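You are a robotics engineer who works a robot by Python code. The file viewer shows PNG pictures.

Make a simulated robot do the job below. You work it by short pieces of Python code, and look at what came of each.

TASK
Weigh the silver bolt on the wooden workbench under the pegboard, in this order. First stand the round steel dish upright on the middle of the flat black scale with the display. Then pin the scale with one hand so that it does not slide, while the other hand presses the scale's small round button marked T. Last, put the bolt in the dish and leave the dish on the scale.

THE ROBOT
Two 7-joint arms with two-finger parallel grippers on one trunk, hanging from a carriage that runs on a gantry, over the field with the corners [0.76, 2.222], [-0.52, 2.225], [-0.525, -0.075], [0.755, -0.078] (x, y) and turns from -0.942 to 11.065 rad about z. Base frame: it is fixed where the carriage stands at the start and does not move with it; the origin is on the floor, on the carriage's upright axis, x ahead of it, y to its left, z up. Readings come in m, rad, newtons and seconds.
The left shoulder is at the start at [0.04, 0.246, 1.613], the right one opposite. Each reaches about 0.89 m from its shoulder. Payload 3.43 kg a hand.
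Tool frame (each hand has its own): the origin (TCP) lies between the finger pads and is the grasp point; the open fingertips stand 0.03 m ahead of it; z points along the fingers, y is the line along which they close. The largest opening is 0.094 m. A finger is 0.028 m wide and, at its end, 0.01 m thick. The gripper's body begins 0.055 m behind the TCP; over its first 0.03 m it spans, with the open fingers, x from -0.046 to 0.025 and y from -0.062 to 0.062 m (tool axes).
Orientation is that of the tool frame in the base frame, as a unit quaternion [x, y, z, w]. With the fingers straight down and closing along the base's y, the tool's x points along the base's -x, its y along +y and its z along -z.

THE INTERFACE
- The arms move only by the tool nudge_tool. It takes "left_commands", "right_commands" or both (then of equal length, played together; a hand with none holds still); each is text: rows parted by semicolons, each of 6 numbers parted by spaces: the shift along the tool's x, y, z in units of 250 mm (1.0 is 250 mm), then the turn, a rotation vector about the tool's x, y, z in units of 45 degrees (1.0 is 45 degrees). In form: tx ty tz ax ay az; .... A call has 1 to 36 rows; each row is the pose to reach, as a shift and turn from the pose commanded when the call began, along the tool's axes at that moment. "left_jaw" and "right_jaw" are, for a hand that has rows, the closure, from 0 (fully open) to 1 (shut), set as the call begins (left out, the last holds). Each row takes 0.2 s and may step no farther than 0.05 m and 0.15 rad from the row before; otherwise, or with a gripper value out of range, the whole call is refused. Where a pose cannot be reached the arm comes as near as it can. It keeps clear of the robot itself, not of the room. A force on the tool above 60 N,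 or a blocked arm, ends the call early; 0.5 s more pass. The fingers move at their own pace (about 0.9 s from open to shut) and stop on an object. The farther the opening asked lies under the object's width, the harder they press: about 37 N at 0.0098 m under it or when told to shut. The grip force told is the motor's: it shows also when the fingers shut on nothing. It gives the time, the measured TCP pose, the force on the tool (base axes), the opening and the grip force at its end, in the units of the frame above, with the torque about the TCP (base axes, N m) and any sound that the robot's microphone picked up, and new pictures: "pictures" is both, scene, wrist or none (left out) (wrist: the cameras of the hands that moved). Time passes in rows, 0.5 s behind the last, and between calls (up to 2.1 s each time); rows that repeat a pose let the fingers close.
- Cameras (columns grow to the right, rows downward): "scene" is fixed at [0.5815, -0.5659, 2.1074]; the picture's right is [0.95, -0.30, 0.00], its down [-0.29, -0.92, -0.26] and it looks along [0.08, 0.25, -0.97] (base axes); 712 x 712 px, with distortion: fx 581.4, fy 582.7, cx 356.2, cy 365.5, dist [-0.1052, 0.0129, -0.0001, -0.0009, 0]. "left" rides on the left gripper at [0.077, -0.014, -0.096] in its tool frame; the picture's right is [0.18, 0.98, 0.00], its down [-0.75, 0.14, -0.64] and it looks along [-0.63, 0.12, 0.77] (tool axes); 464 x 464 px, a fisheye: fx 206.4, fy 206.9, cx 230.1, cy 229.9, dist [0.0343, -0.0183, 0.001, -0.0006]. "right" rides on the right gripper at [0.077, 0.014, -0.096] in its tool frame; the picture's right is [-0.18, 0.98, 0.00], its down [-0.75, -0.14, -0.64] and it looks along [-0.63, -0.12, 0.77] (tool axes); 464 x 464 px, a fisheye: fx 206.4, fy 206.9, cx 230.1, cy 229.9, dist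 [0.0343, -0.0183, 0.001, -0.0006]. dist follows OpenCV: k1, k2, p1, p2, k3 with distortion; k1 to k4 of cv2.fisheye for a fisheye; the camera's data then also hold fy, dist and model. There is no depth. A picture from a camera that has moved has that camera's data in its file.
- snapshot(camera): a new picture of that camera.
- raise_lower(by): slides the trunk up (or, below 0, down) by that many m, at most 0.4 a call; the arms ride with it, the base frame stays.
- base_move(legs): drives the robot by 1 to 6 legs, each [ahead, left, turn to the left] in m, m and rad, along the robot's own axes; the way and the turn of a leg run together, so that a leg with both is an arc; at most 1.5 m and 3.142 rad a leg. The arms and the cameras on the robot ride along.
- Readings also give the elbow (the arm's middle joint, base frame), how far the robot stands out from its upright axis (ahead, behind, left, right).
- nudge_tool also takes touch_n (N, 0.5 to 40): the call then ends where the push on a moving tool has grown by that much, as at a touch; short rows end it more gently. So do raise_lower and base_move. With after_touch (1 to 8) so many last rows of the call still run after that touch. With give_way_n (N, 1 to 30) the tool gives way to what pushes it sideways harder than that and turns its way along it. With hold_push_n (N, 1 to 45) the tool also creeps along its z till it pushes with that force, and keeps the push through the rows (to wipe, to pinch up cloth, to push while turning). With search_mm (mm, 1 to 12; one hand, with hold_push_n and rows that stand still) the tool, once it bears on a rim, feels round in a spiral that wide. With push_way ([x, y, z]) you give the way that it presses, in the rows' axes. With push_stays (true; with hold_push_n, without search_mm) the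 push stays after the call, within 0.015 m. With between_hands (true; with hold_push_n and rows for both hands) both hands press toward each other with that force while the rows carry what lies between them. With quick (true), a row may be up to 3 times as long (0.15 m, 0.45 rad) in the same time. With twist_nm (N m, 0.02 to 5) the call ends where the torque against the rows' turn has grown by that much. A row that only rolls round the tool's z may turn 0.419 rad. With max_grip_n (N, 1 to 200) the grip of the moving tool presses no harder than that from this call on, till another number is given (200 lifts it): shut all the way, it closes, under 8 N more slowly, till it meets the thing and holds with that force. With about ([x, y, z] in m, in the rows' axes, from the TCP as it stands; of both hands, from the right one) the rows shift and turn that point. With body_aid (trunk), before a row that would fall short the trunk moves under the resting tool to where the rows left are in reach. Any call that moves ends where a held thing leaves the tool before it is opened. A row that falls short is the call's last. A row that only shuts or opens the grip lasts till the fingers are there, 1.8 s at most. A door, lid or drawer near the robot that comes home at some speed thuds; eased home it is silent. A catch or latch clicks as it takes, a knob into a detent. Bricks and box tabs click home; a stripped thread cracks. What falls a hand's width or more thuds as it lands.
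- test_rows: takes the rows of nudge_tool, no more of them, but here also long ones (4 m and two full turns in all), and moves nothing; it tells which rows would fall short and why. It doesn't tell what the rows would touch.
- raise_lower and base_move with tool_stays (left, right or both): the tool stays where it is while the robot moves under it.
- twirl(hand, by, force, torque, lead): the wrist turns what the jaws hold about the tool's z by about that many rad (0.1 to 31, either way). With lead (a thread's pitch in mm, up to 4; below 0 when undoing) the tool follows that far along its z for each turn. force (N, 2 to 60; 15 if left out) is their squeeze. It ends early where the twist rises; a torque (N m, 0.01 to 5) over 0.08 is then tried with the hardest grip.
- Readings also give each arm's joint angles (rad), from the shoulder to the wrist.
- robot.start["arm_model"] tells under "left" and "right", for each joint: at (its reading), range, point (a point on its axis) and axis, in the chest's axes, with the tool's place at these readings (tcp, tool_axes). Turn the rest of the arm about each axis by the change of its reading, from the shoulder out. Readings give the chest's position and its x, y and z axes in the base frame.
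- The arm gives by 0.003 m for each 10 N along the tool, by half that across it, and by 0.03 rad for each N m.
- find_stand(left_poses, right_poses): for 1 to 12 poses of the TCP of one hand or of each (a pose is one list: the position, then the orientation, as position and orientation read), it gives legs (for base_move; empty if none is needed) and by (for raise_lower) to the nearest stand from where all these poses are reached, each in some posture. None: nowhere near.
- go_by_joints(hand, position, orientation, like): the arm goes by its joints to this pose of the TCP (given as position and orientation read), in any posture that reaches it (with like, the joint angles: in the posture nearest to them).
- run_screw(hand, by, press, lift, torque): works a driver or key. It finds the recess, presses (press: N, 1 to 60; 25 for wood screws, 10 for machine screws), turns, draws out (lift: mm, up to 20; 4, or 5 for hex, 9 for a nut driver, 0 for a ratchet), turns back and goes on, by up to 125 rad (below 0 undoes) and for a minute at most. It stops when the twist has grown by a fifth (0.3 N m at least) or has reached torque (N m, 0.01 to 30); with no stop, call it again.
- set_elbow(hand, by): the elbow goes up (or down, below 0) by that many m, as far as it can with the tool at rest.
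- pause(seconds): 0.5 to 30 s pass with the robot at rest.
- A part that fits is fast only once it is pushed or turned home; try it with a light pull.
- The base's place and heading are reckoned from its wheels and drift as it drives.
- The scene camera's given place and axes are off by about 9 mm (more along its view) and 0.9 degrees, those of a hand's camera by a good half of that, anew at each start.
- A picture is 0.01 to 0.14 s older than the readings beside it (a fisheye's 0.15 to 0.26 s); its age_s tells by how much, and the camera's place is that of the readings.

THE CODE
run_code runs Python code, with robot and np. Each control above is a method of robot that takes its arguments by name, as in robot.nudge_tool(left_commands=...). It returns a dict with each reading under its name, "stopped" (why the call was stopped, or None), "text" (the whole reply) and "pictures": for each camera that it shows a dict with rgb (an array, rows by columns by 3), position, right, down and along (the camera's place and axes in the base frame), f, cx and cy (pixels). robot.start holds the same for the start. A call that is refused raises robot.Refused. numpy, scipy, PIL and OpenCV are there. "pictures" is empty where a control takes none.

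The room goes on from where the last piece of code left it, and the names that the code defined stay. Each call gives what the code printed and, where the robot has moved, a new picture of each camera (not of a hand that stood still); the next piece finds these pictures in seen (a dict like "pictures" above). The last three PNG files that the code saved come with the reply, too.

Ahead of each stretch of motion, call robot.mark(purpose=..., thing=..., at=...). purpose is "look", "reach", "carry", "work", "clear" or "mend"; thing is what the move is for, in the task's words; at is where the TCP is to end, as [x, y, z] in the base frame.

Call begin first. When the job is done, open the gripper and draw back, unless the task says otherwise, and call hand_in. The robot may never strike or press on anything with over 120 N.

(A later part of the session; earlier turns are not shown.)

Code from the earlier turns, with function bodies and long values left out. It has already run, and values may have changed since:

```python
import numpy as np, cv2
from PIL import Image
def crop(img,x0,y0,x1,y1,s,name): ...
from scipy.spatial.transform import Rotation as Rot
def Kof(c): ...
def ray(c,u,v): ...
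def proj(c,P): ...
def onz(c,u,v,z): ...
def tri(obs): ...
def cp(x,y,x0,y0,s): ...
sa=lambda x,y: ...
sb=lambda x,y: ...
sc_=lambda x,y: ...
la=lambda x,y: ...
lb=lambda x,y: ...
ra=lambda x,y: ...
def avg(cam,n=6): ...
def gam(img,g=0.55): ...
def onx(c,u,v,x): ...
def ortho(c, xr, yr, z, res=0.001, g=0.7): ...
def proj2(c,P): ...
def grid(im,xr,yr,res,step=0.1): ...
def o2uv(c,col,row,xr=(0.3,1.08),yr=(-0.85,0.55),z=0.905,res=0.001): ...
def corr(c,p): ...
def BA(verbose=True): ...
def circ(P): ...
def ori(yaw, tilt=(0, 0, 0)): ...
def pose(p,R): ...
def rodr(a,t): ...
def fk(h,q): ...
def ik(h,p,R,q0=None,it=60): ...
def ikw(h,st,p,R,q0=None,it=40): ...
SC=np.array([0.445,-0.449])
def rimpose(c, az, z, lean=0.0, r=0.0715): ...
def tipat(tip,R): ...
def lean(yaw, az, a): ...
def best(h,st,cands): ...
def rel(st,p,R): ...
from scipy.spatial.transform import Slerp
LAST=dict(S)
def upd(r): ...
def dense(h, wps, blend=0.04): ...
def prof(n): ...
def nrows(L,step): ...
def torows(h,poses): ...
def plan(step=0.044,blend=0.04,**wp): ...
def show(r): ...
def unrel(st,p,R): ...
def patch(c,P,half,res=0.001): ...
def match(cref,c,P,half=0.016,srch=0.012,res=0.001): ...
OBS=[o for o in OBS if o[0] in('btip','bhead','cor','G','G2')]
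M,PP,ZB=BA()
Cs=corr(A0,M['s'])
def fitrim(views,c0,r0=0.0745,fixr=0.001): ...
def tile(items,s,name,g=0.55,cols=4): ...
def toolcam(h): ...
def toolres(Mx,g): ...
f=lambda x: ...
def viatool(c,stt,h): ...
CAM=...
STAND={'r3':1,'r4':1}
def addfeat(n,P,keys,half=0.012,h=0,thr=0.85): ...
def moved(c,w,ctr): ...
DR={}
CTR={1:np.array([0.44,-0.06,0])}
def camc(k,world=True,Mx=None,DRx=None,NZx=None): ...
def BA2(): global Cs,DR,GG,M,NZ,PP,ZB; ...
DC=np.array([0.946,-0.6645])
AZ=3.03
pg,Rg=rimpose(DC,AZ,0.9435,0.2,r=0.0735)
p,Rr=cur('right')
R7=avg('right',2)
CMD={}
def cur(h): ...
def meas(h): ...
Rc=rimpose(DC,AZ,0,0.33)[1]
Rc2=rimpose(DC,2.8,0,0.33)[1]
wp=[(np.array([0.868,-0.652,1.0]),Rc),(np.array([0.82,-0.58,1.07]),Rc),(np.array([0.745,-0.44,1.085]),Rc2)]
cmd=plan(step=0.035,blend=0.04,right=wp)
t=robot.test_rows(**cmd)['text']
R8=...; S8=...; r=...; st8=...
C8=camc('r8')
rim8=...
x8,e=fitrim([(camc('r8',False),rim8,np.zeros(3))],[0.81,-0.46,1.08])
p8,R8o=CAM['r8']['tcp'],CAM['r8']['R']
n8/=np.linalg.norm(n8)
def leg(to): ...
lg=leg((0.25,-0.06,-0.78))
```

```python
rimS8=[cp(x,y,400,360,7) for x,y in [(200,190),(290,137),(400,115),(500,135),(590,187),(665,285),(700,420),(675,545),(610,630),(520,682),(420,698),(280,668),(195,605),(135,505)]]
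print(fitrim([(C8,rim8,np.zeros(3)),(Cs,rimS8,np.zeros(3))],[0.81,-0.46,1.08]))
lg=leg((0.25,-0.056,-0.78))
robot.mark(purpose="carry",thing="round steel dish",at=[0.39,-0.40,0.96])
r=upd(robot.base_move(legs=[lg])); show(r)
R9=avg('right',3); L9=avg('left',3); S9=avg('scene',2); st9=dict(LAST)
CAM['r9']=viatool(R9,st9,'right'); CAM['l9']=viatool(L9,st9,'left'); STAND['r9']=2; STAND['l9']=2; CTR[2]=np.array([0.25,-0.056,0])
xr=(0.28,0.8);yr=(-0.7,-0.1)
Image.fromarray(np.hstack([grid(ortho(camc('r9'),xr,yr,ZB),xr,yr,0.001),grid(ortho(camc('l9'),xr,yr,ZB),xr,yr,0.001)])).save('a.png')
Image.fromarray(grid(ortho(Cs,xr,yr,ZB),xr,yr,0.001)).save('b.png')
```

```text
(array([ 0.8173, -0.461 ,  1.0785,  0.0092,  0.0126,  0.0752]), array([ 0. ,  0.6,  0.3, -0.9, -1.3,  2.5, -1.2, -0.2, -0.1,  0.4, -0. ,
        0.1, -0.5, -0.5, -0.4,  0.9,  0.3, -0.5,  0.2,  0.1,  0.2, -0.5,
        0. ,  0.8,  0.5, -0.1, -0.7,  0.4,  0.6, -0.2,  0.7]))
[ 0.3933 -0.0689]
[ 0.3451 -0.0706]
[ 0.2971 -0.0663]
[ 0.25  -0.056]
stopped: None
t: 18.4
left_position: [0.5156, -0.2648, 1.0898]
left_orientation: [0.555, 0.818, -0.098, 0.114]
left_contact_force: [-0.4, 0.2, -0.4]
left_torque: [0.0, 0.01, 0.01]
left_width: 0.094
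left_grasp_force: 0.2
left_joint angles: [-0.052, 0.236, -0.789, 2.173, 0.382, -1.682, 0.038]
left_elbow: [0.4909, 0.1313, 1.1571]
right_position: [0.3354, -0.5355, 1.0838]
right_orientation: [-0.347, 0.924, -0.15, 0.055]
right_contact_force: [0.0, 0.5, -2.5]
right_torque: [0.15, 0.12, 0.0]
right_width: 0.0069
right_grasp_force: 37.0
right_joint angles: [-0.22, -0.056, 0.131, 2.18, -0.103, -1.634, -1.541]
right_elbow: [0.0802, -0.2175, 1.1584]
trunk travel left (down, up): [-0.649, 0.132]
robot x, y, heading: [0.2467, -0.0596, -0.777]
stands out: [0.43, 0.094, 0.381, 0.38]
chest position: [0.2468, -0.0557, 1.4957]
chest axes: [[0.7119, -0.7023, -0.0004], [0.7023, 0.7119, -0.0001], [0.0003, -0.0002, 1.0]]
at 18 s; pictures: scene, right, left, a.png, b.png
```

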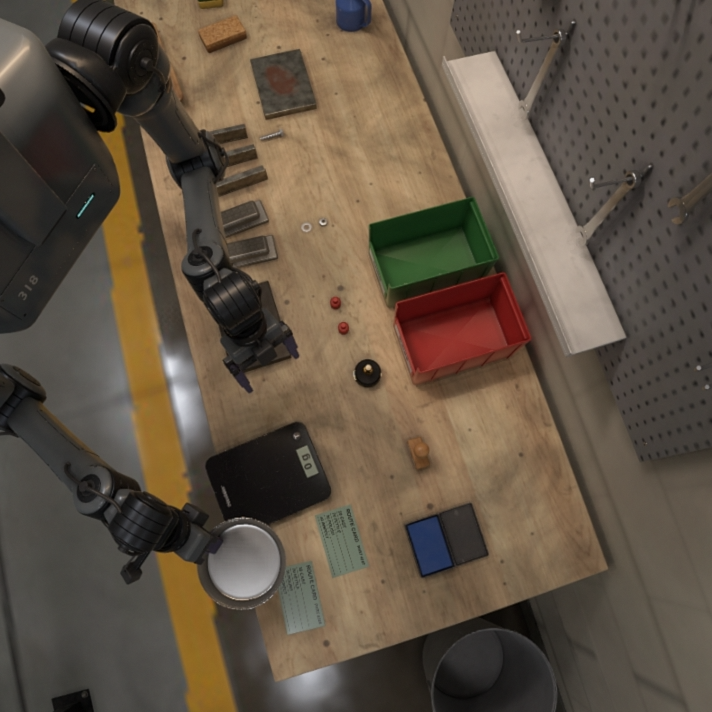

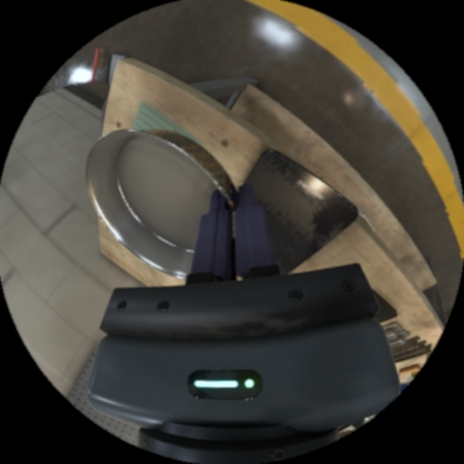

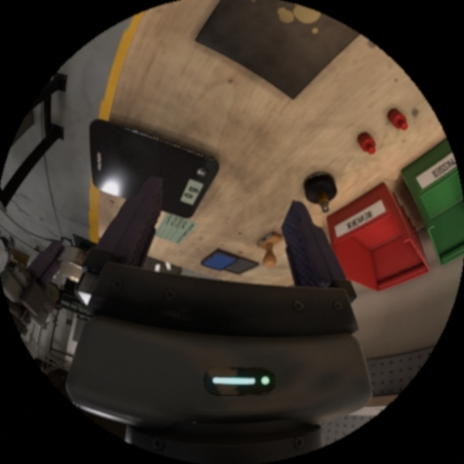

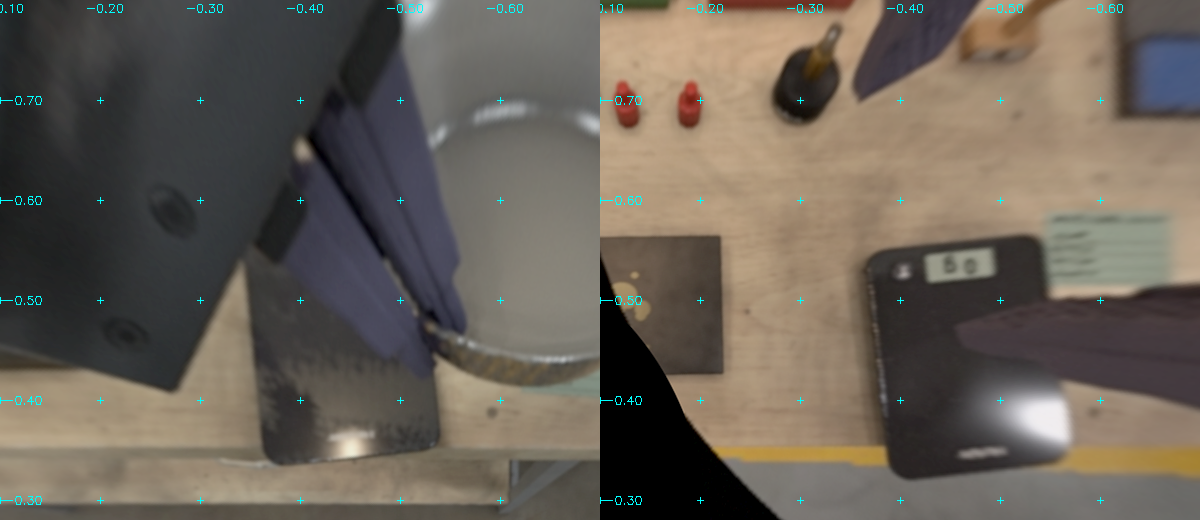

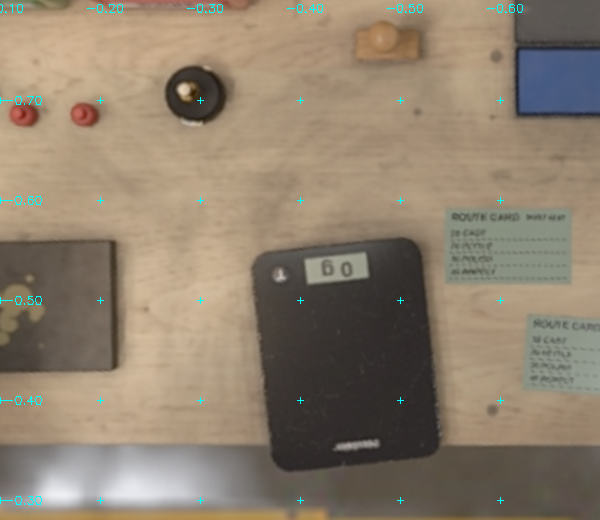

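```python
for n in('E','k1','H','d1','D','C','F','c4'): addfeat(n,PP[n],['r9','l9'],thr=0.8)
for n in('T','disp','logo'): addfeat(n,PP[n],['r9','l9'],half=0.012 if n=='T' else 0.035,thr=0.8)
Q,s_=match(camc('l'),camc('l9'),PP['G'],half=0.012); print(Q-PP['G'],s_)
if s_>0.8: OBS.append(('G','l9','l',*proj(camc('l9'),Q)[0],0.5))
BA2()
ZS=0.9155
# scale outline from edge points in the scene picture
E={'left':[(150,332),(300,267),(450,205),(600,139)],'far':[(705,185),(770,340),(838,510)],'right':[(800,603),(640,672),(480,740),(310,812)],'near':[(232,775),(165,590),(100,425)]}
EP={k:np.array([onz(Cs,*cp(x,y,190,400,6),ZS)[:2] for x,y in v]) for k,v in E.items()}
d=EP['left'][-1]-EP['left'][0]+EP['right'][0]-EP['right'][-1]; d/=np.linalg.norm(d); nrm=np.array([-d[1],d[0]])
a=[(EP[k]@d).mean() for k in('near','far')]; b=[(EP[k]@nrm).mean() for k in('right','left')]
SCw=d*np.mean(a)+nrm*np.mean(b); SD,SN=d,nrm; print('scale',SCw,np.diff(a),np.diff(b),np.degrees(np.arctan2(d[1],d[0])))
def w2r(P,k=2):
    d=DR[k]; P=np.array(P,float); Q=P.copy(); v=Rot.from_euler('z',-d[2]).apply(np.r_[P[:2]-CTR[k][:2]-d[:2],0])[:2]; Q[:2]=v+CTR[k][:2]; return Q
print(w2r(SCw))
rim9=rim8
crop(gam(R9['rgb'],0.7),40,80,340,310,4,'a.png')
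def stand(): return (LAST['robot x, y, heading'][0],LAST['robot x, y, heading'][1],LAST['robot x, y, heading'][2],LAST['chest position'][2])
DT=np.array([-0.0044,-0.0686,0.0290]); DN=np.array([-0.0123,-0.3182,-0.948])
def placepose(az,dz=0):
    R=rimpose(SC,az,0,0.33)[1]; n=R.apply(DN); ax=np.cross(n,[0,0,1]); R=Rot.from_rotvec(ax)*R
    return np.r_[w2r(SCw),ZS+0.0405+dz]-R.apply(DT),R
for az in (1.7,2.0,2.3):
    for dz in (0,0.06):
        p,R=placepose(az,dz); q,e,mg,pts=ikw('right',stand(),p,R,LAST['right_joint angles']); print(az,p,np.round(q,2),round(e,3),round(mg,2))
```

```text
E [('r9', [-2.0, 0.0]), ('l9', [-3.0, -2.0])]
k1 [('l9', [-3.0, -0.0])]
H [('l9', [-4.0, 1.0])]
d1 [('l9', [-4.0, 0.0])]
D [('l9', [-3.0, -0.0])]
C []
F []
c4 []
T [('l9', [-2.0, -2.0])]
disp [('l9', [-3.0, -2.0])]
logo []
[-0.0023 -0.0011  0.    ] 0.9706409
cost 35.63216781624827 354 max 2.044972818374333 bench 0.8986030239254919
{'s': array([ 0.0029,  0.008 ,  0.0113, -0.0062,  0.0094, -0.0055]), 'l': array([ 0.0007, -0.0018, -0.0025, -0.0028,  0.0115, -0.0045]), 'r': array([-0.0025, -0.001 , -0.0007,  0.0011, -0.0015, -0.0089])}
drift {1: array([-0.0032, -0.0015,  0.0017]), 2: array([ 0.0025,  0.0002, -0.    ])}
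T [ 0.5262 -0.3836  0.9199]
disp [ 0.5321 -0.4388  0.9167]
btip [0.6308 0.3291 0.9068]
bhead [0.6832 0.3258 0.9127]
logo [ 0.3574 -0.4602  0.9153]
scale [ 0.4482 -0.4469] [0.2173] [0.169] 6.399307360161962
[ 0.4458 -0.4471]
1.7 [ 0.4318 -0.3741  0.9616] [ 0.14  0.4  -1.05  1.81  0.28 -1.57 -0.12] 0.0 0.44
1.7 [ 0.4318 -0.3741  1.0216] [ 0.13  0.41 -0.96  1.98  0.12 -1.72 -0.04] 0.0 0.28
2.0 [ 0.4108 -0.3815  0.9616] [ 0.02  0.47 -0.95  1.9   0.27 -1.44 -0.47] 0.0 0.57
2.0 [ 0.4108 -0.3815  1.0216] [ 0.01  0.48 -0.86  2.07  0.1  -1.6  -0.37] 0.0 0.41
2.3 [ 0.3929 -0.3947  0.9616] [-0.19  0.42 -0.67  1.96  0.12 -1.31 -0.85] 0.0 0.55
2.3 [ 0.3929 -0.3947  1.0216] [-0.2   0.42 -0.6   2.13  0.03 -1.48 -0.81] 0.0 0.38
at 18 s; pictures: a.png
```

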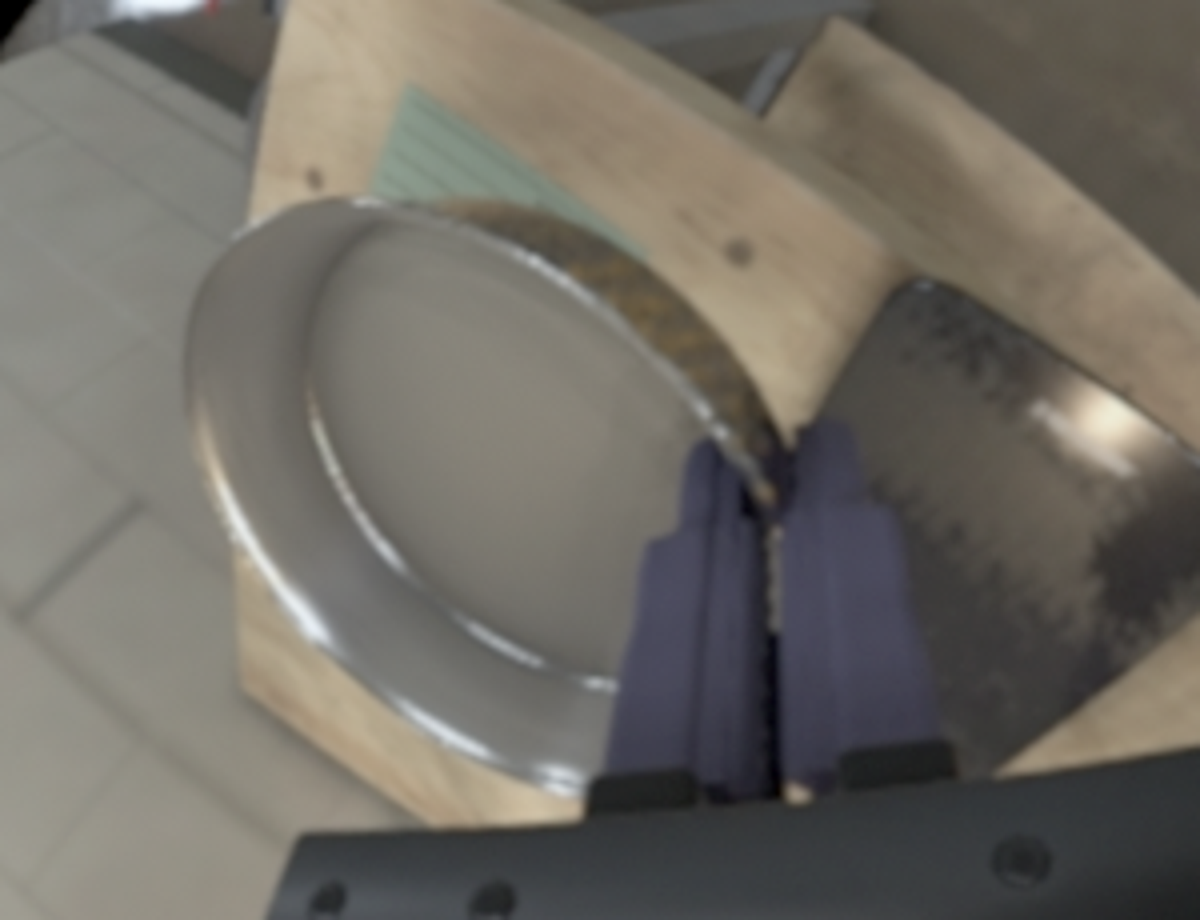

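```python
pp,Rp=placepose(2.3)
cmd=plan(step=0.034,blend=0.035,right=[(pp+[0,0,0.055],Rp),(pp+[0,0,0.012],Rp)])
t=robot.test_rows(**cmd)['text']; print(t,cmd['right_commands'].count(';')+1)
if 'every row' in t:
    robot.mark(purpose="carry",thing="round steel dish",at=[float(a) for a in pp])
    r=upd(robot.nudge_tool(**cmd)); print(r['stopped'],r['right_position'],r['right_contact_force'],pp)
    S10=avg('scene',2); c=corr(S10,M['s'])
    xr=(0.28,0.62);yr=(-0.62,-0.28)
    im=ortho(c,xr,yr,ZS+0.053,0.0004); 
    cv2.circle(im,(int((yr[1]-SCw[1])/0.0004),int((xr[1]-SCw[0])/0.0004)),int(0.075/0.0004),(0,255,0),1)
    Image.fromarray(im).save('a.png')
```

```text
every row is in reach 9
None [0.3934, -0.3942, 0.9731] [-0.5, -1.1, -3.6] [ 0.3929 -0.3947  0.9616]
at 21 s; pictures: scene, right, a.png
```

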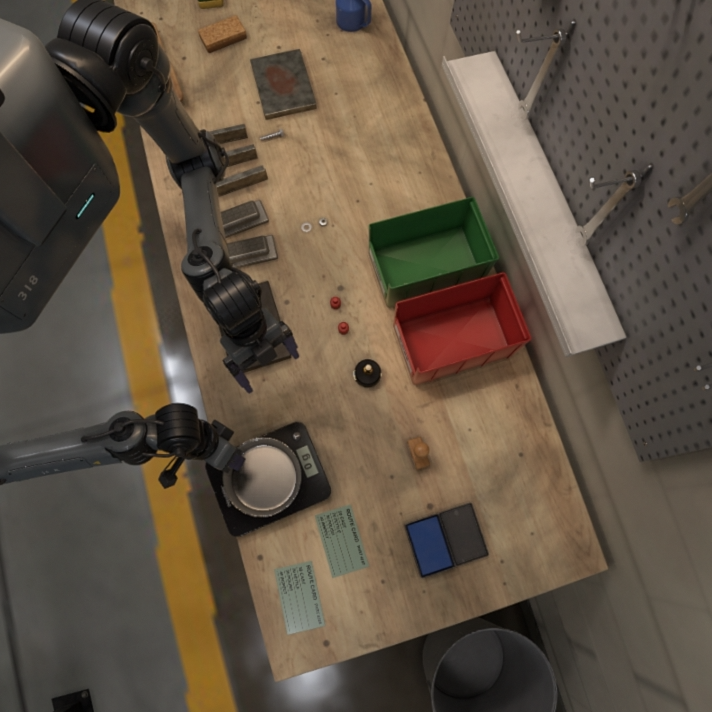

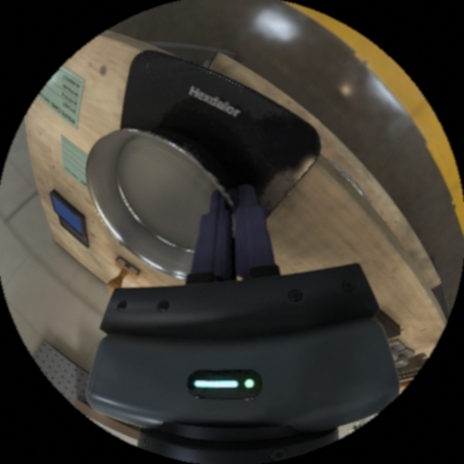

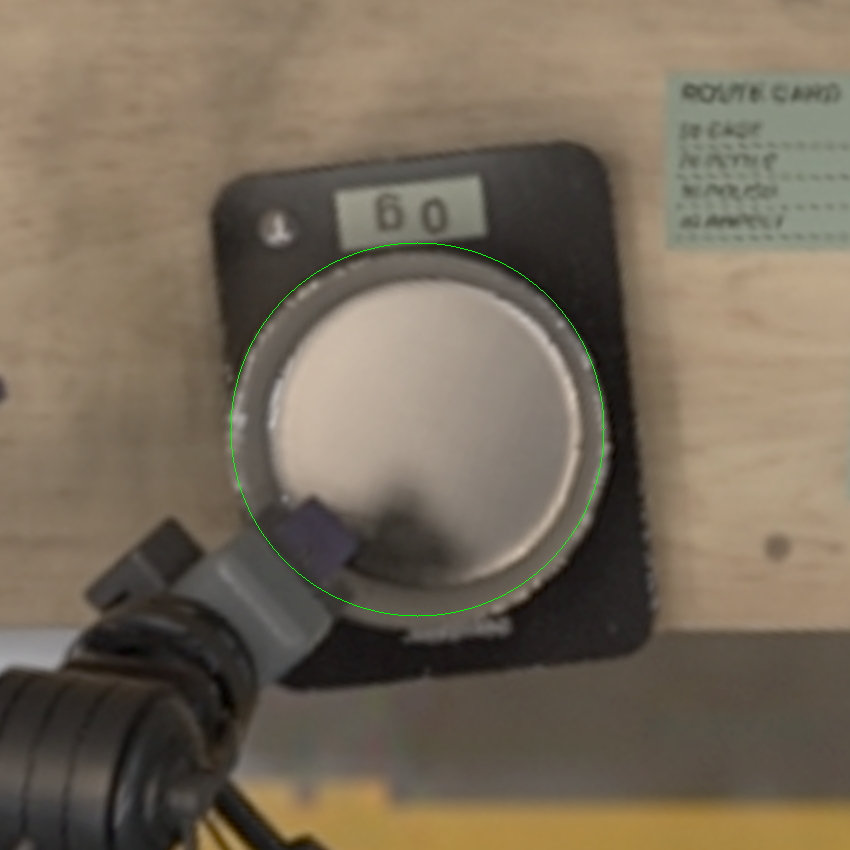

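```python
p,Rr=cur('right')
rows=[(p+[0.003*min(1,(i+1)/2),0.0005,-0.004*(i+1)],Rr) for i in range(5)]
robot.mark(purpose="carry",thing="round steel dish",at=[float(a) for a in pp+[0.003,0,0]])
r=upd(robot.nudge_tool(right_commands=torows('right',rows),touch_n=2.5)); show(r)
def disp(name='a.png'):
    c=corr(avg('scene',2),M['s']); xr=(0.28,0.62);yr=(-0.62,-0.28)
    im=ortho(c,xr,yr,ZS+0.0405,0.0004)
    cv2.circle(im,(int((yr[1]-SCw[1])/0.0004),int((xr[1]-SCw[0])/0.0004)),int(0.075/0.0004),(0,255,0),1)
    Image.fromarray(im[::-1,::-1].copy()).save(name)
disp()
```

```text
stopped: stopped in row 5 (right hand): the force on the tool changed by as much as was asked; the commanded pose now lies on the row's line, as far along as the tool got
t: 22.1
left_position: [0.5154, -0.2651, 1.0899]
left_orientation: [0.555, 0.818, -0.098, 0.114]
left_contact_force: [-1.2, 0.3, 0.3]
left_torque: [-0.01, -0.04, 0.0]
left_width: 0.094
left_grasp_force: 0.1
left_joint angles: [-0.052, 0.236, -0.789, 2.173, 0.382, -1.682, 0.038]
left_elbow: [0.4909, 0.1313, 1.1571]
right_position: [0.3946, -0.3936, 0.9616]
right_orientation: [-0.352, 0.922, -0.147, 0.064]
right_contact_force: [-0.3, 0.2, -3.0]
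right_torque: [0.15, 0.17, -0.01]
right_width: 0.0069
right_grasp_force: 37.3
right_joint angles: [-0.175, 0.429, -0.658, 1.958, 0.037, -1.318, -0.777]
right_elbow: [-0.0072, -0.3269, 1.1813]
right joints allow a turn about the tool's z of: [2.443, -4.538]
trunk travel left (down, up): [-0.649, 0.132]
robot x, y, heading: [0.2464, -0.0595, -0.777]
stands out: [0.382, 0.094, 0.381, 0.448]
chest position: [0.2466, -0.0558, 1.4957]
chest axes: [[0.7116, -0.7026, -0.0001], [0.7026, 0.7116, -0.0001], [0.0001, 0.0, 1.0]]
stopped in row 5 (right hand): the force on the tool changed by as much as was asked; the commanded pose now lies on the row's line, as far along as the tool got
at 22 s; pictures: scene, right, a.png
```

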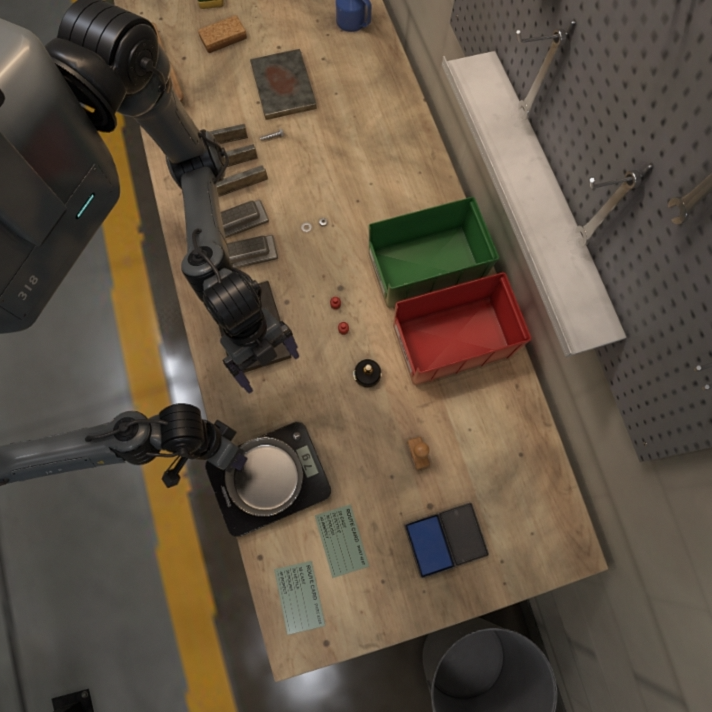

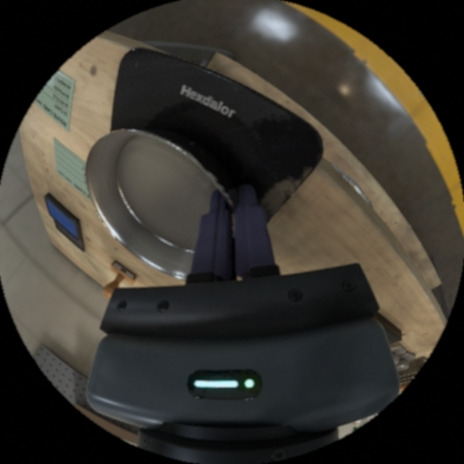

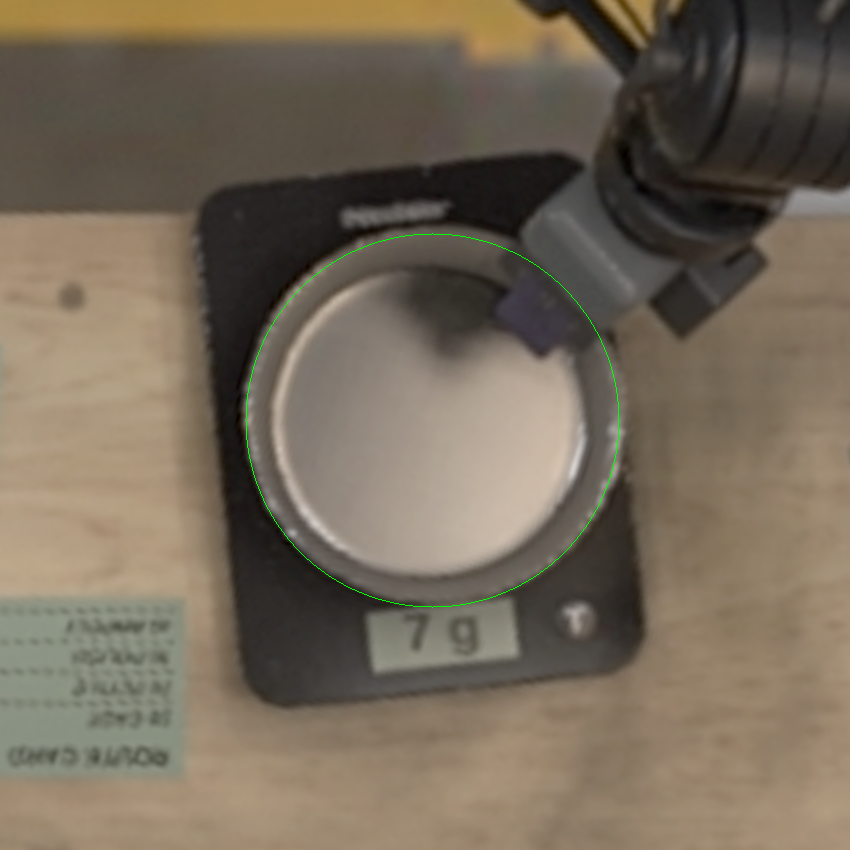

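```python
def edgepose(P,yaw,a,ex=0.0114):
    R=lean(yaw,yaw+np.pi,a); return np.array(P)-R.apply([ex,0,0.03]),R
PINw=np.r_[SCw+0.089*SD-0.063*SN,ZS]; PIN=w2r(PINw); TB=w2r(PP['T'])
ppin,Rpin=edgepose(PIN,1.2,0.25); pt,Rt=edgepose(TB,-1.3,0.22,0.008)
for h,p,R in (('right',ppin,Rpin),('right',ppin+[0,0,0.06],Rpin),('left',pt,Rt),('left',pt+[0,0,0.06],Rt)):
    q,e,mg,pts=ikw(h,stand(),p,R,LAST[h+'_joint angles']); print(h,p,np.round(q,2),round(e,3),round(mg,2),pts[5])
p,Rr=cur('right'); zt=Rr.as_matrix()[:,2]
mid=Slerp([0,1],Rot.concatenate([Rr,Rpin]))
print(robot.test_rows(right_commands=torows('right',[(p-0.05*zt,Rr),(np.array([0.45,-0.45,1.02]),mid(0.5)),(ppin+[0,0,0.06],Rpin),(ppin,Rpin)]),
   left_commands=torows('left',[cur('left'),cur('left'),(pt+[0,0,0.06],Rt),(pt,Rt)]))['text'])
```

```text
right [ 0.5425 -0.4964  0.9474] [ 0.44 -0.12  0.1   0.98 -0.92 -1.48 -1.1 ] 0.0 0.28 [ 0.5255 -0.5402  1.1315]
right [ 0.5425 -0.4964  1.0074] [ 0.35 -0.27  0.17  1.29 -0.51 -1.74 -1.52] 0.0 0.14 [ 0.5255 -0.5402  1.1915]
left [ 0.524  -0.385   0.9509] [ 0.12 -0.07 -0.67  1.45  0.07 -1.36  0.08] 0.0 0.33 [ 0.513  -0.345   1.1364]
left [ 0.524  -0.385   1.0109] [ 0.13 -0.07 -0.71  1.6   0.25 -1.53 -0.06] 0.0 0.33 [ 0.513  -0.345   1.1964]
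every row is in reach
at 22 s; pictures: scene
```

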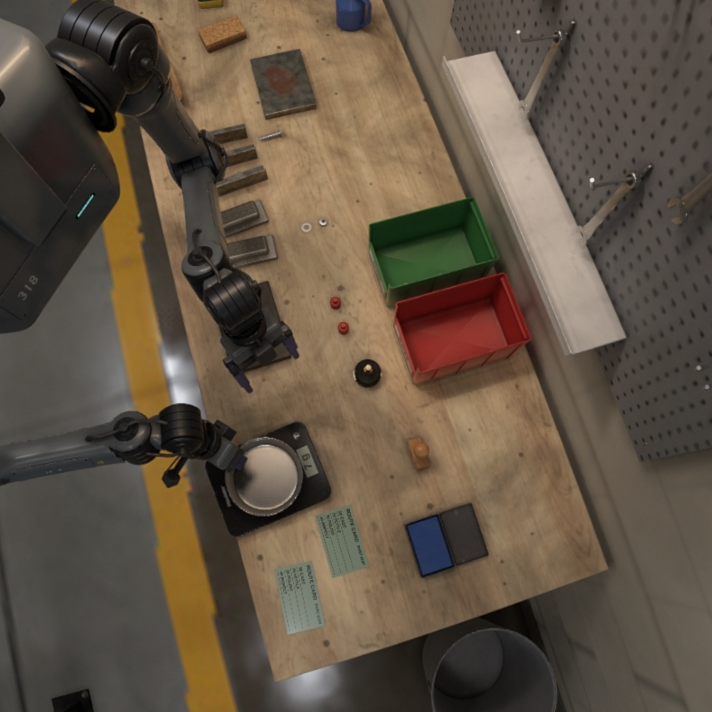

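```python
p,Rr=cur('right'); zt=Rr.as_matrix()[:,2]; p1=p+[0,0,-0.0008]
rows=[(p1,Rr)]*4+[(p1-d*zt,Rr) for d in (0.008,0.022,0.038,0.05)]
robot.mark(purpose="clear",thing="round steel dish",at=[float(a) for a in rows[-1][0]])
r=upd(robot.nudge_tool(right_commands=torows('right',rows),right_jaw=0.70)); print(r['stopped'],r['t'],r['right_position'],r['right_width'],r['right_contact_force'])
disp()
```

```text
None 24.3 [0.3864, -0.3833, 1.0097] 0.028 [0.3, 0.1, 0.1]
at 24 s; pictures: scene, right, a.png
```

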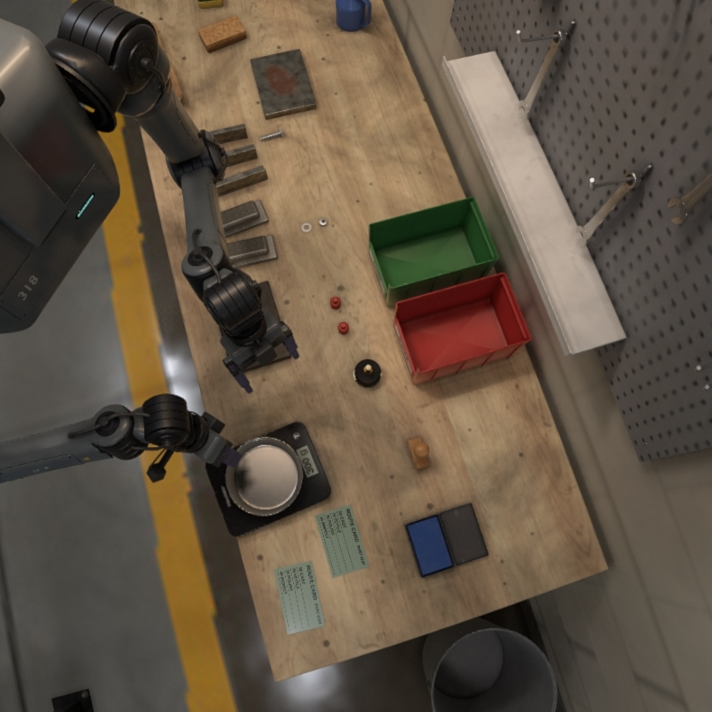

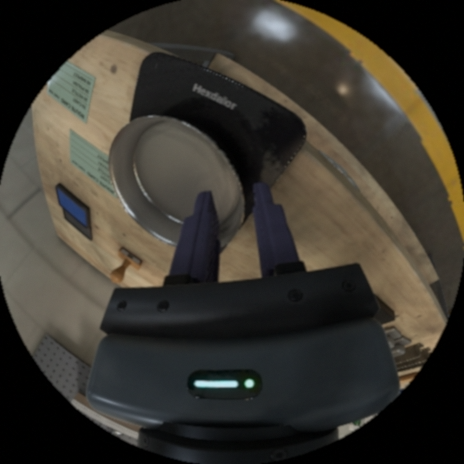

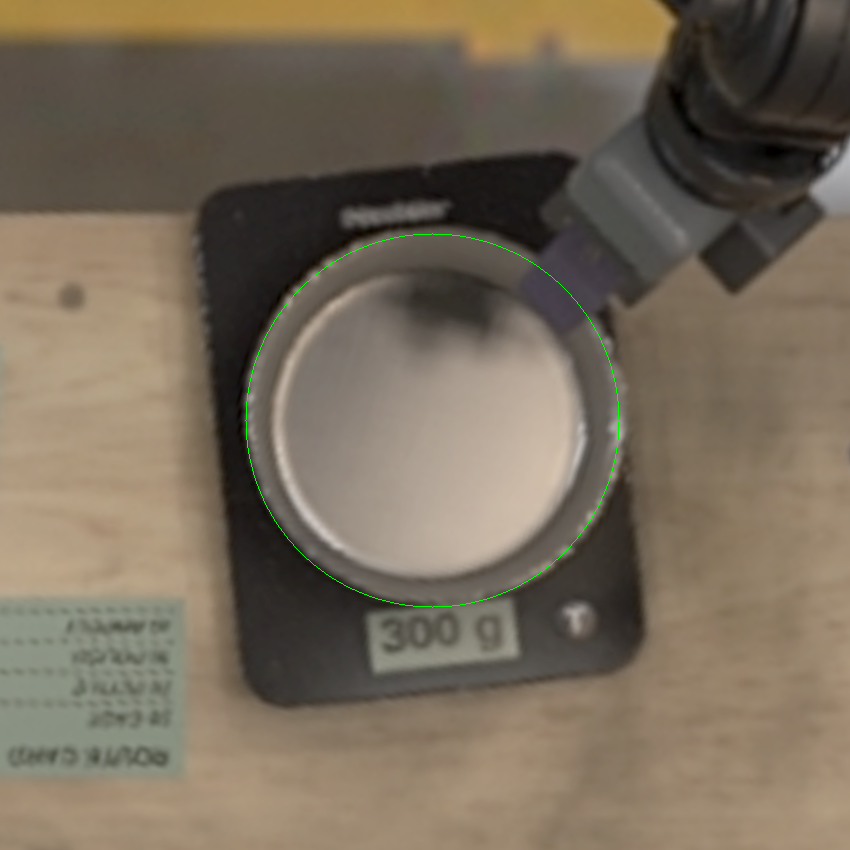

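```python
pt,Rt=edgepose(TB+[0.0025,0,0],-1.6,0.2,0.003)
ppin,Rpin=edgepose(PIN,1.3,0.25)
p,Rr=cur('right'); mid=Slerp([0,1],Rot.concatenate([Rr,Rpin]))
wr=[(np.array([0.46,-0.44,1.025]),mid(0.5)),(ppin+[0.002,-0.002,0.068],Rpin),(ppin+[0,0,0.015],Rpin)]
wl=[(pt+[0.003,0.012,0.06],Rt),(pt+[0,0,0.025],Rt)]
cmd=plan(step=0.028,blend=0.02,right=wr,left=wl)
t=robot.test_rows(**cmd)['text']; print(t,cmd['right_commands'].count(';')+1)
t2=robot.test_rows(right_commands=torows('right',wr+[(ppin,Rpin)]),left_commands=torows('left',[cur('left')]+wl+[(pt-[0,0,0.003],Rt)]))['text']; print(t2)
if 'every row' in t and 'every row' in t2:
    robot.mark(purpose="reach",thing="flat black scale",at=[float(a) for a in ppin])
    r=upd(robot.nudge_tool(**cmd,right_jaw=1.0,left_jaw=1.0)); show(r); print(ppin,pt)
    R11=avg('right',3); L11=avg('left',3); st11=dict(LAST)
    crop(gam(R11['rgb'],0.6),80,60,400,300,3,'b.png'); crop(gam(L11['rgb'],0.6),80,60,400,300,3,'c.png'); disp()
```

```text
right hand would fall short: row 12, 13 (row 12: the arm would meet the robot's body; short by 0.017 m and 0.0 rad; another posture of the arm reaches the last pose; with body_aid the robot looks for a place from which the rows are in reach) 13
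right hand would fall short: row 3, 4 (row 3: the arm would meet the robot's body; short by 0.026 m and 0.0 rad; another posture of the arm reaches the last pose; with body_aid the robot looks for a place from which the rows are in reach)
at 24 s; pictures: scene
```

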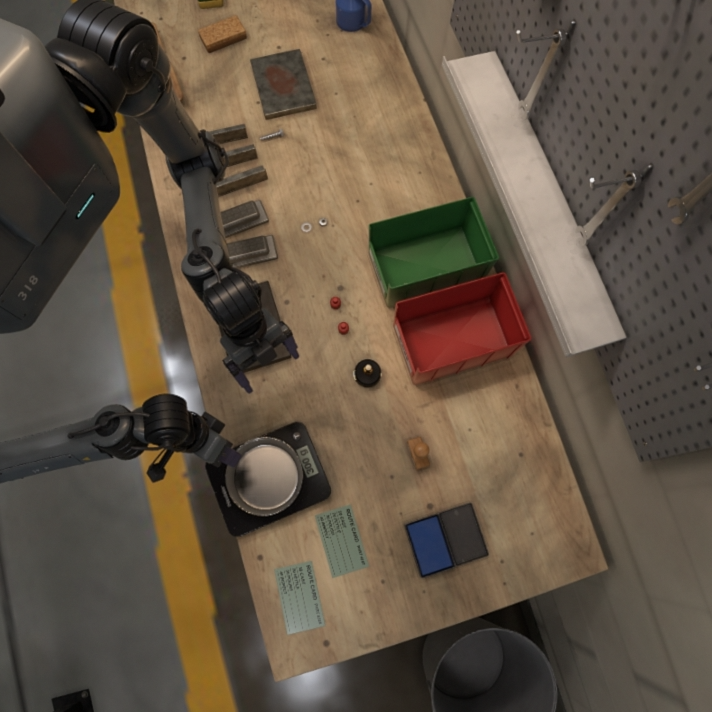

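```python
def trial(ry,ra,ly,la,sh=0):
    ppin,Rpin=edgepose(PIN,ry,ra); pt,Rt=edgepose(TB+[0.002,0,0],ly,la,0.004)
    p,Rr=cur('right'); mid=Slerp([0,1],Rot.concatenate([Rr,Rpin])); s=np.array([0,sh,0])
    wr=[(np.array([0.46,-0.44,1.025]),mid(0.5)),(ppin+[0.002,-0.002,0.068],Rpin),(ppin+[0,0,0.015],Rpin),(ppin+s,Rpin),(ppin+s,Rpin)]
    wl=[cur('left'),(pt+[0.003,0.012,0.06],Rt),(pt+[0,0,0.025],Rt),(pt+[0,0,0.025],Rt),(pt-[0,0,0.003],Rt)]
    return robot.test_rows(right_commands=torows('right',wr),left_commands=torows('left',wl))['text'][:130]
for a in [(1.3,0.4,-1.6,0.25),(1.2,0.4,-1.5,0.25),(1.2,0.45,-1.5,0.3),(1.4,0.4,-1.5,0.3),(1.1,0.45,-1.4,0.3)]:
    print(a,trial(*a),'|',trial(*a,sh=0.012))
```

```text
(1.3, 0.4, -1.6, 0.25) right hand would fall short: row 3, 4, 5 (row 3: the arm would meet the robot's body; short by 0.025 m and 0.0 rad; another postur | right hand would fall short: row 3, 4, 5 (row 3: the arm would meet the robot's body; short by 0.025 m and 0.0 rad; another postur
(1.2, 0.4, -1.5, 0.25) right hand would fall short: row 2, 3, 4, 5 (row 2: the arm would meet the robot's body; short by 0.045 m and 0.157 rad; another p | right hand would fall short: row 2, 3, 4, 5 (row 2: the arm would meet the robot's body; short by 0.045 m and 0.157 rad; another p
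(1.2, 0.45, -1.5, 0.3) right hand would fall short: row 2, 3, 4, 5 (row 2: the arm would meet the robot's body; short by 0.057 m and 0.209 rad; another p | right hand would fall short: row 2, 3, 4, 5 (row 2: the arm would meet the robot's body; short by 0.057 m and 0.209 rad; another p
(1.4, 0.4, -1.5, 0.3) every row is in reach | right hand would fall short: row 4, 5 (row 4: the arm would meet the robot's body; short by 0.019 m and 0.0 rad; another posture o
(1.1, 0.45, -1.4, 0.3) right hand would fall short: row 2, 3, 4, 5 (row 2: the arm would meet the robot's body; short by 0.059 m and 0.192 rad; another p | right hand would fall short: row 2, 3, 4, 5 (row 2: the arm would meet the robot's body; short by 0.059 m and 0.192 rad; another p
at 24 s; pictures: scene
```

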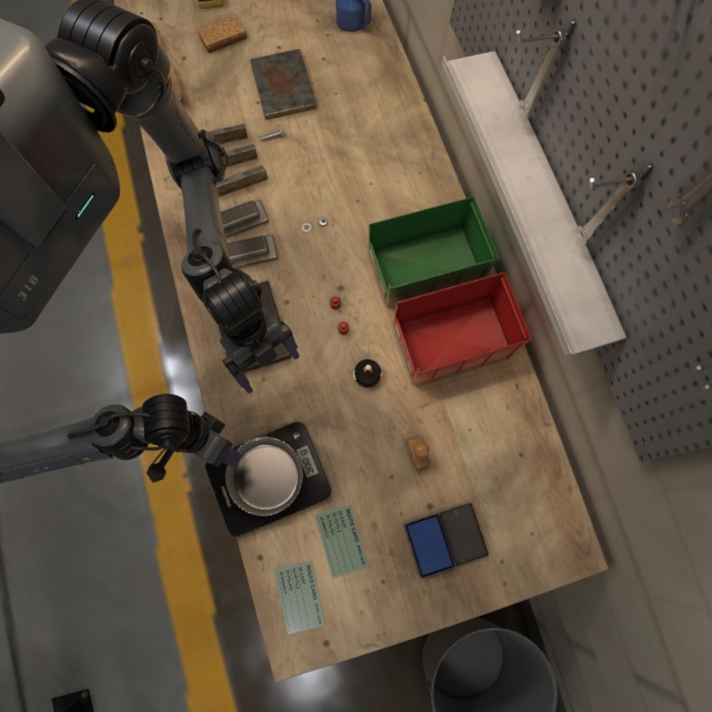

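```python
def trial2(ry,raz,ra,left=None,sh=0):
    R=lean(ry,raz,ra); u=np.array([np.cos(raz),np.sin(raz),0]); ppin=PIN-0.03*R.as_matrix()[:,2]-0.008*u+[0,0,0.011*ra]
    p,Rr=cur('right'); mid=Slerp([0,1],Rot.concatenate([Rr,R])); s=np.array([0,sh,0])
    wr=[(np.array([0.46,-0.44,1.025]),mid(0.5)),(ppin+[0.002,-0.002,0.068],R),(ppin+[0,0,0.015],R),(ppin+s,R),(ppin+s,R)]
    kw=dict(right_commands=torows('right',wr))
    if left:
        pt,Rt=edgepose(TB+[0.002,0,0],*left,0.004)
        kw['left_commands']=torows('left',[cur('left'),(pt+[0.003,0.012,0.06],Rt),(pt+[0,0,0.025],Rt),(pt+[0,0,0.025],Rt),(pt-[0,0,0.003],Rt)])
    t=robot.test_rows(**kw)['text']; return 'ok' if 'every' in t else t[:8]+t[28:95]
for a in [(1.3,1.3-np.pi,0.25),(1.2,1.2-np.pi,0.4),(1.6,1.6-np.pi,0.3),(1.7,-1.7,0.3),(0.8,-1.9,0.3),(0.2,-1.9,0.3),(1.9,-1.9,0.3)]:
    print(np.round(a,2),trial2(*a),'|',trial2(*a,left=(-1.5,0.25)),'|',trial2(*a,left=(-1.5,0.25),sh=0.012))
```

```text
[ 1.3  -1.84  0.25] right ha row 3, 4, 5 (row 3: the arm would meet the robot's body; short by  | right ha row 3, 4, 5 (row 3: the arm would meet the robot's body; short by  | right ha row 3, 4, 5 (row 3: the arm would meet the robot's body; short by 
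[ 1.2  -1.94  0.4 ] right ha row 3, 4, 5 (row 3: the arm would meet the robot's body; short by  | right ha row 3, 4, 5 (row 3: the arm would meet the robot's body; short by  | right ha row 3, 4, 5 (row 3: the arm would meet the robot's body; short by 
[ 1.6  -1.54  0.3 ] ok | ok | ok
[ 1.7 -1.7  0.3] ok | ok | right ha row 4 (row 4: the arm would meet the robot's body; short by 0.017 
[ 0.8 -1.9  0.3] right ha row 3, 4, 5 (row 3: the arm would meet the robot's body; short by  | right ha row 3, 4, 5 (row 3: the arm would meet the robot's body; short by  | right ha row 3, 4, 5 (row 3: the arm would meet the robot's body; short by 
[ 0.2 -1.9  0.3] right ha row 3, 4, 5 (row 3: the arm would meet the robot's body; short by  | right ha row 3, 4, 5 (row 3: the arm would meet the robot's body; short by  | right ha row 3, 4, 5 (row 3: the arm would meet the robot's body; short by 
[ 1.9 -1.9  0.3] ok | ok | ok
at 24 s; pictures: scene
```

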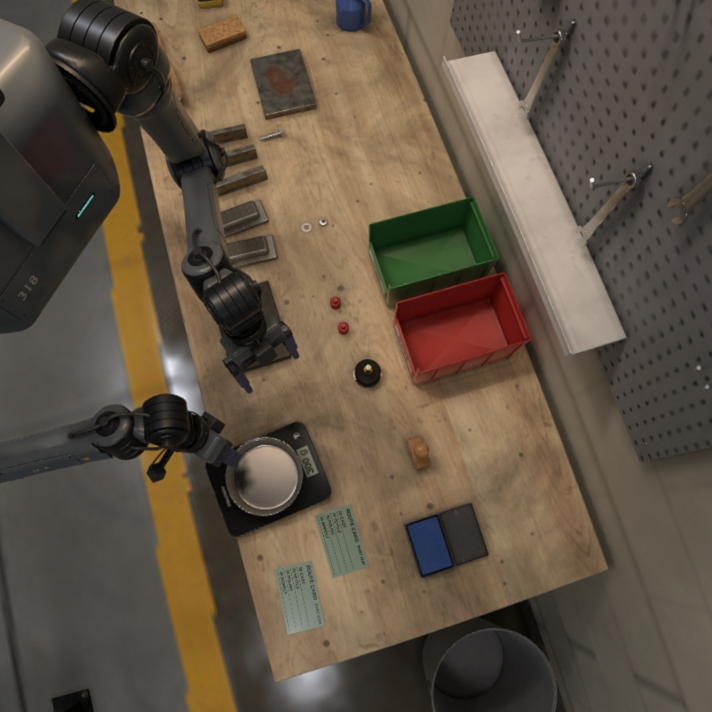

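```python
pt,Rt=edgepose(TB+[0.0025,0,0],-1.55,0.22,0.003)
wl=[(pt+[0.003,0.012,0.06],Rt),(pt+[0,0,0.025],Rt)]
def cat(cmd,extra):
    return {k:cmd[k]+'; '+torows(k.split('_')[0],extra[k.split('_')[0]]) for k in cmd}
for ry,ra in ((1.6,0.3),(1.7,0.3),(1.6,0.22),(1.75,0.22)):
    ppin,Rpin=edgepose(PIN,ry,ra)
    p,Rr=cur('right'); mid=Slerp([0,1],Rot.concatenate([Rr,Rpin]))
    wr=[(np.array([0.46,-0.44,1.025]),mid(0.5)),(ppin+[0.002,-0.002,0.068],Rpin),(ppin+[0,0,0.015],Rpin)]
    cmd=plan(step=0.028,blend=0.02,right=wr,left=wl)
    ex={'right':[(ppin-[0,0,0.006],Rpin)]*2+[(ppin+[0,0,0.06],Rpin)],'left':[wl[-1],(pt-[0,0,0.005],Rt),(pt+[0,0,0.06],Rt)]}
    print(ry,ra,cmd['right_commands'].count(';')+1,robot.test_rows(**cat(cmd,ex))['text'][:150])
```

```text
1.6 0.3 16 every row is in reach
1.7 0.3 17 every row is in reach
1.6 0.22 16 every row is in reach
1.75 0.22 18 every row is in reach
at 24 s; pictures: scene
```

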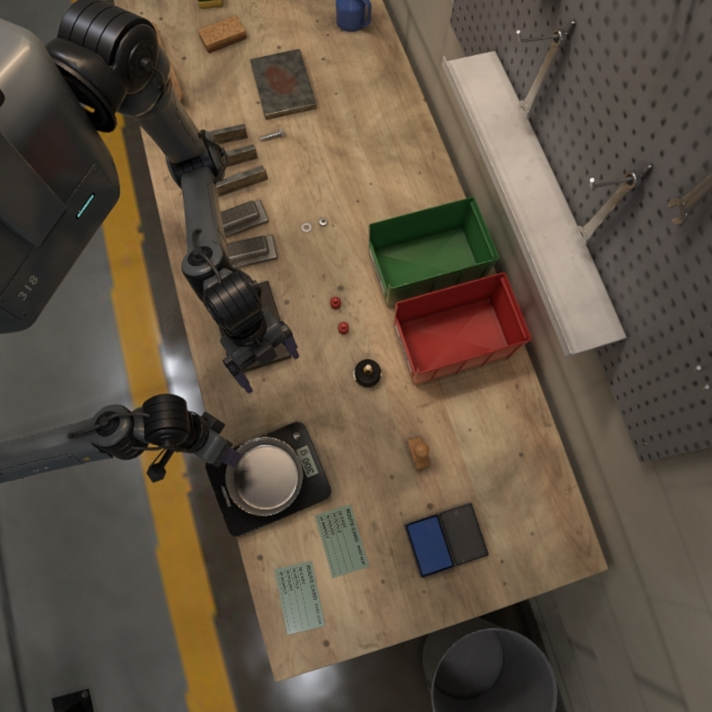

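```python
ppin,Rpin=edgepose(PIN,1.6,0.26)
p,Rr=cur('right'); mid=Slerp([0,1],Rot.concatenate([Rr,Rpin]))
wr=[(np.array([0.465,-0.443,1.025]),mid(0.52)),(ppin+[0.002,-0.002,0.068],Rpin),(ppin+[0,0,0.012],Rpin)]
cmd=plan(step=0.03,blend=0.02,right=wr,left=wl)
ex={'right':[(ppin-[0,0,0.006],Rpin)]*2,'left':[wl[-1],(pt-[0,0,0.005],Rt)]}
t=robot.test_rows(**cat(cmd,ex))['text']; print(t)
if 'every row' in t:
    robot.mark(purpose="reach",thing="flat black scale",at=[float(a) for a in ppin])
    r=upd(robot.nudge_tool(**cmd,right_jaw=1.0,left_jaw=1.0)); show(r); print(ppin,pt)
    R11=avg('right',3); L11=avg('left',3); st11=dict(LAST)
    crop(gam(R11['rgb'],0.6),80,60,400,300,3,'b.png'); crop(gam(L11['rgb'],0.6),80,60,400,300,3,'c.png'); disp()
```

```text
every row is in reach
stopped: None
t: 28.6
left_position: [0.5259, -0.3808, 0.9752]
left_orientation: [0.694, 0.711, -0.077, 0.081]
left_contact_force: [-0.5, -0.4, -0.7]
left_torque: [0.02, 0.01, -0.01]
left_width: 0.0
left_grasp_force: 28.3
left_joint angles: [0.077, -0.124, -0.59, 1.515, 0.173, -1.428, -0.351]
left_elbow: [0.4446, 0.0113, 1.1657]
right_position: [0.5391, -0.4966, 0.9579]
right_orientation: [0.71, -0.692, -0.093, -0.091]
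right_contact_force: [-0.8, -0.2, -1.1]
right_torque: [0.02, 0.02, 0.05]
right_width: 0.0
right_grasp_force: 28.5
right_joint angles: [0.396, -0.206, 0.002, 1.087, 0.054, -1.663, -2.334]
right_elbow: [0.2627, -0.3186, 1.2026]
left joints allow a turn about the tool's z of: [5.411, -0.349]
right joints allow a turn about the tool's z of: [2.094, -2.269]
trunk travel left (down, up): [-0.649, 0.132]
robot x, y, heading: [0.2464, -0.0595, -0.777]
stands out: [0.604, 0.094, 0.31, 0.314]
chest position: [0.2467, -0.0558, 1.4956]
chest axes: [[0.7116, -0.7026, 0.0], [0.7026, 0.7116, 0.0], [0.0, 0.0, 1.0]]
[ 0.5411 -0.4965  0.9474] [ 0.5261 -0.3802  0.9498]
at 29 s; pictures: scene, right, left, b.png, c.png, a.png
```

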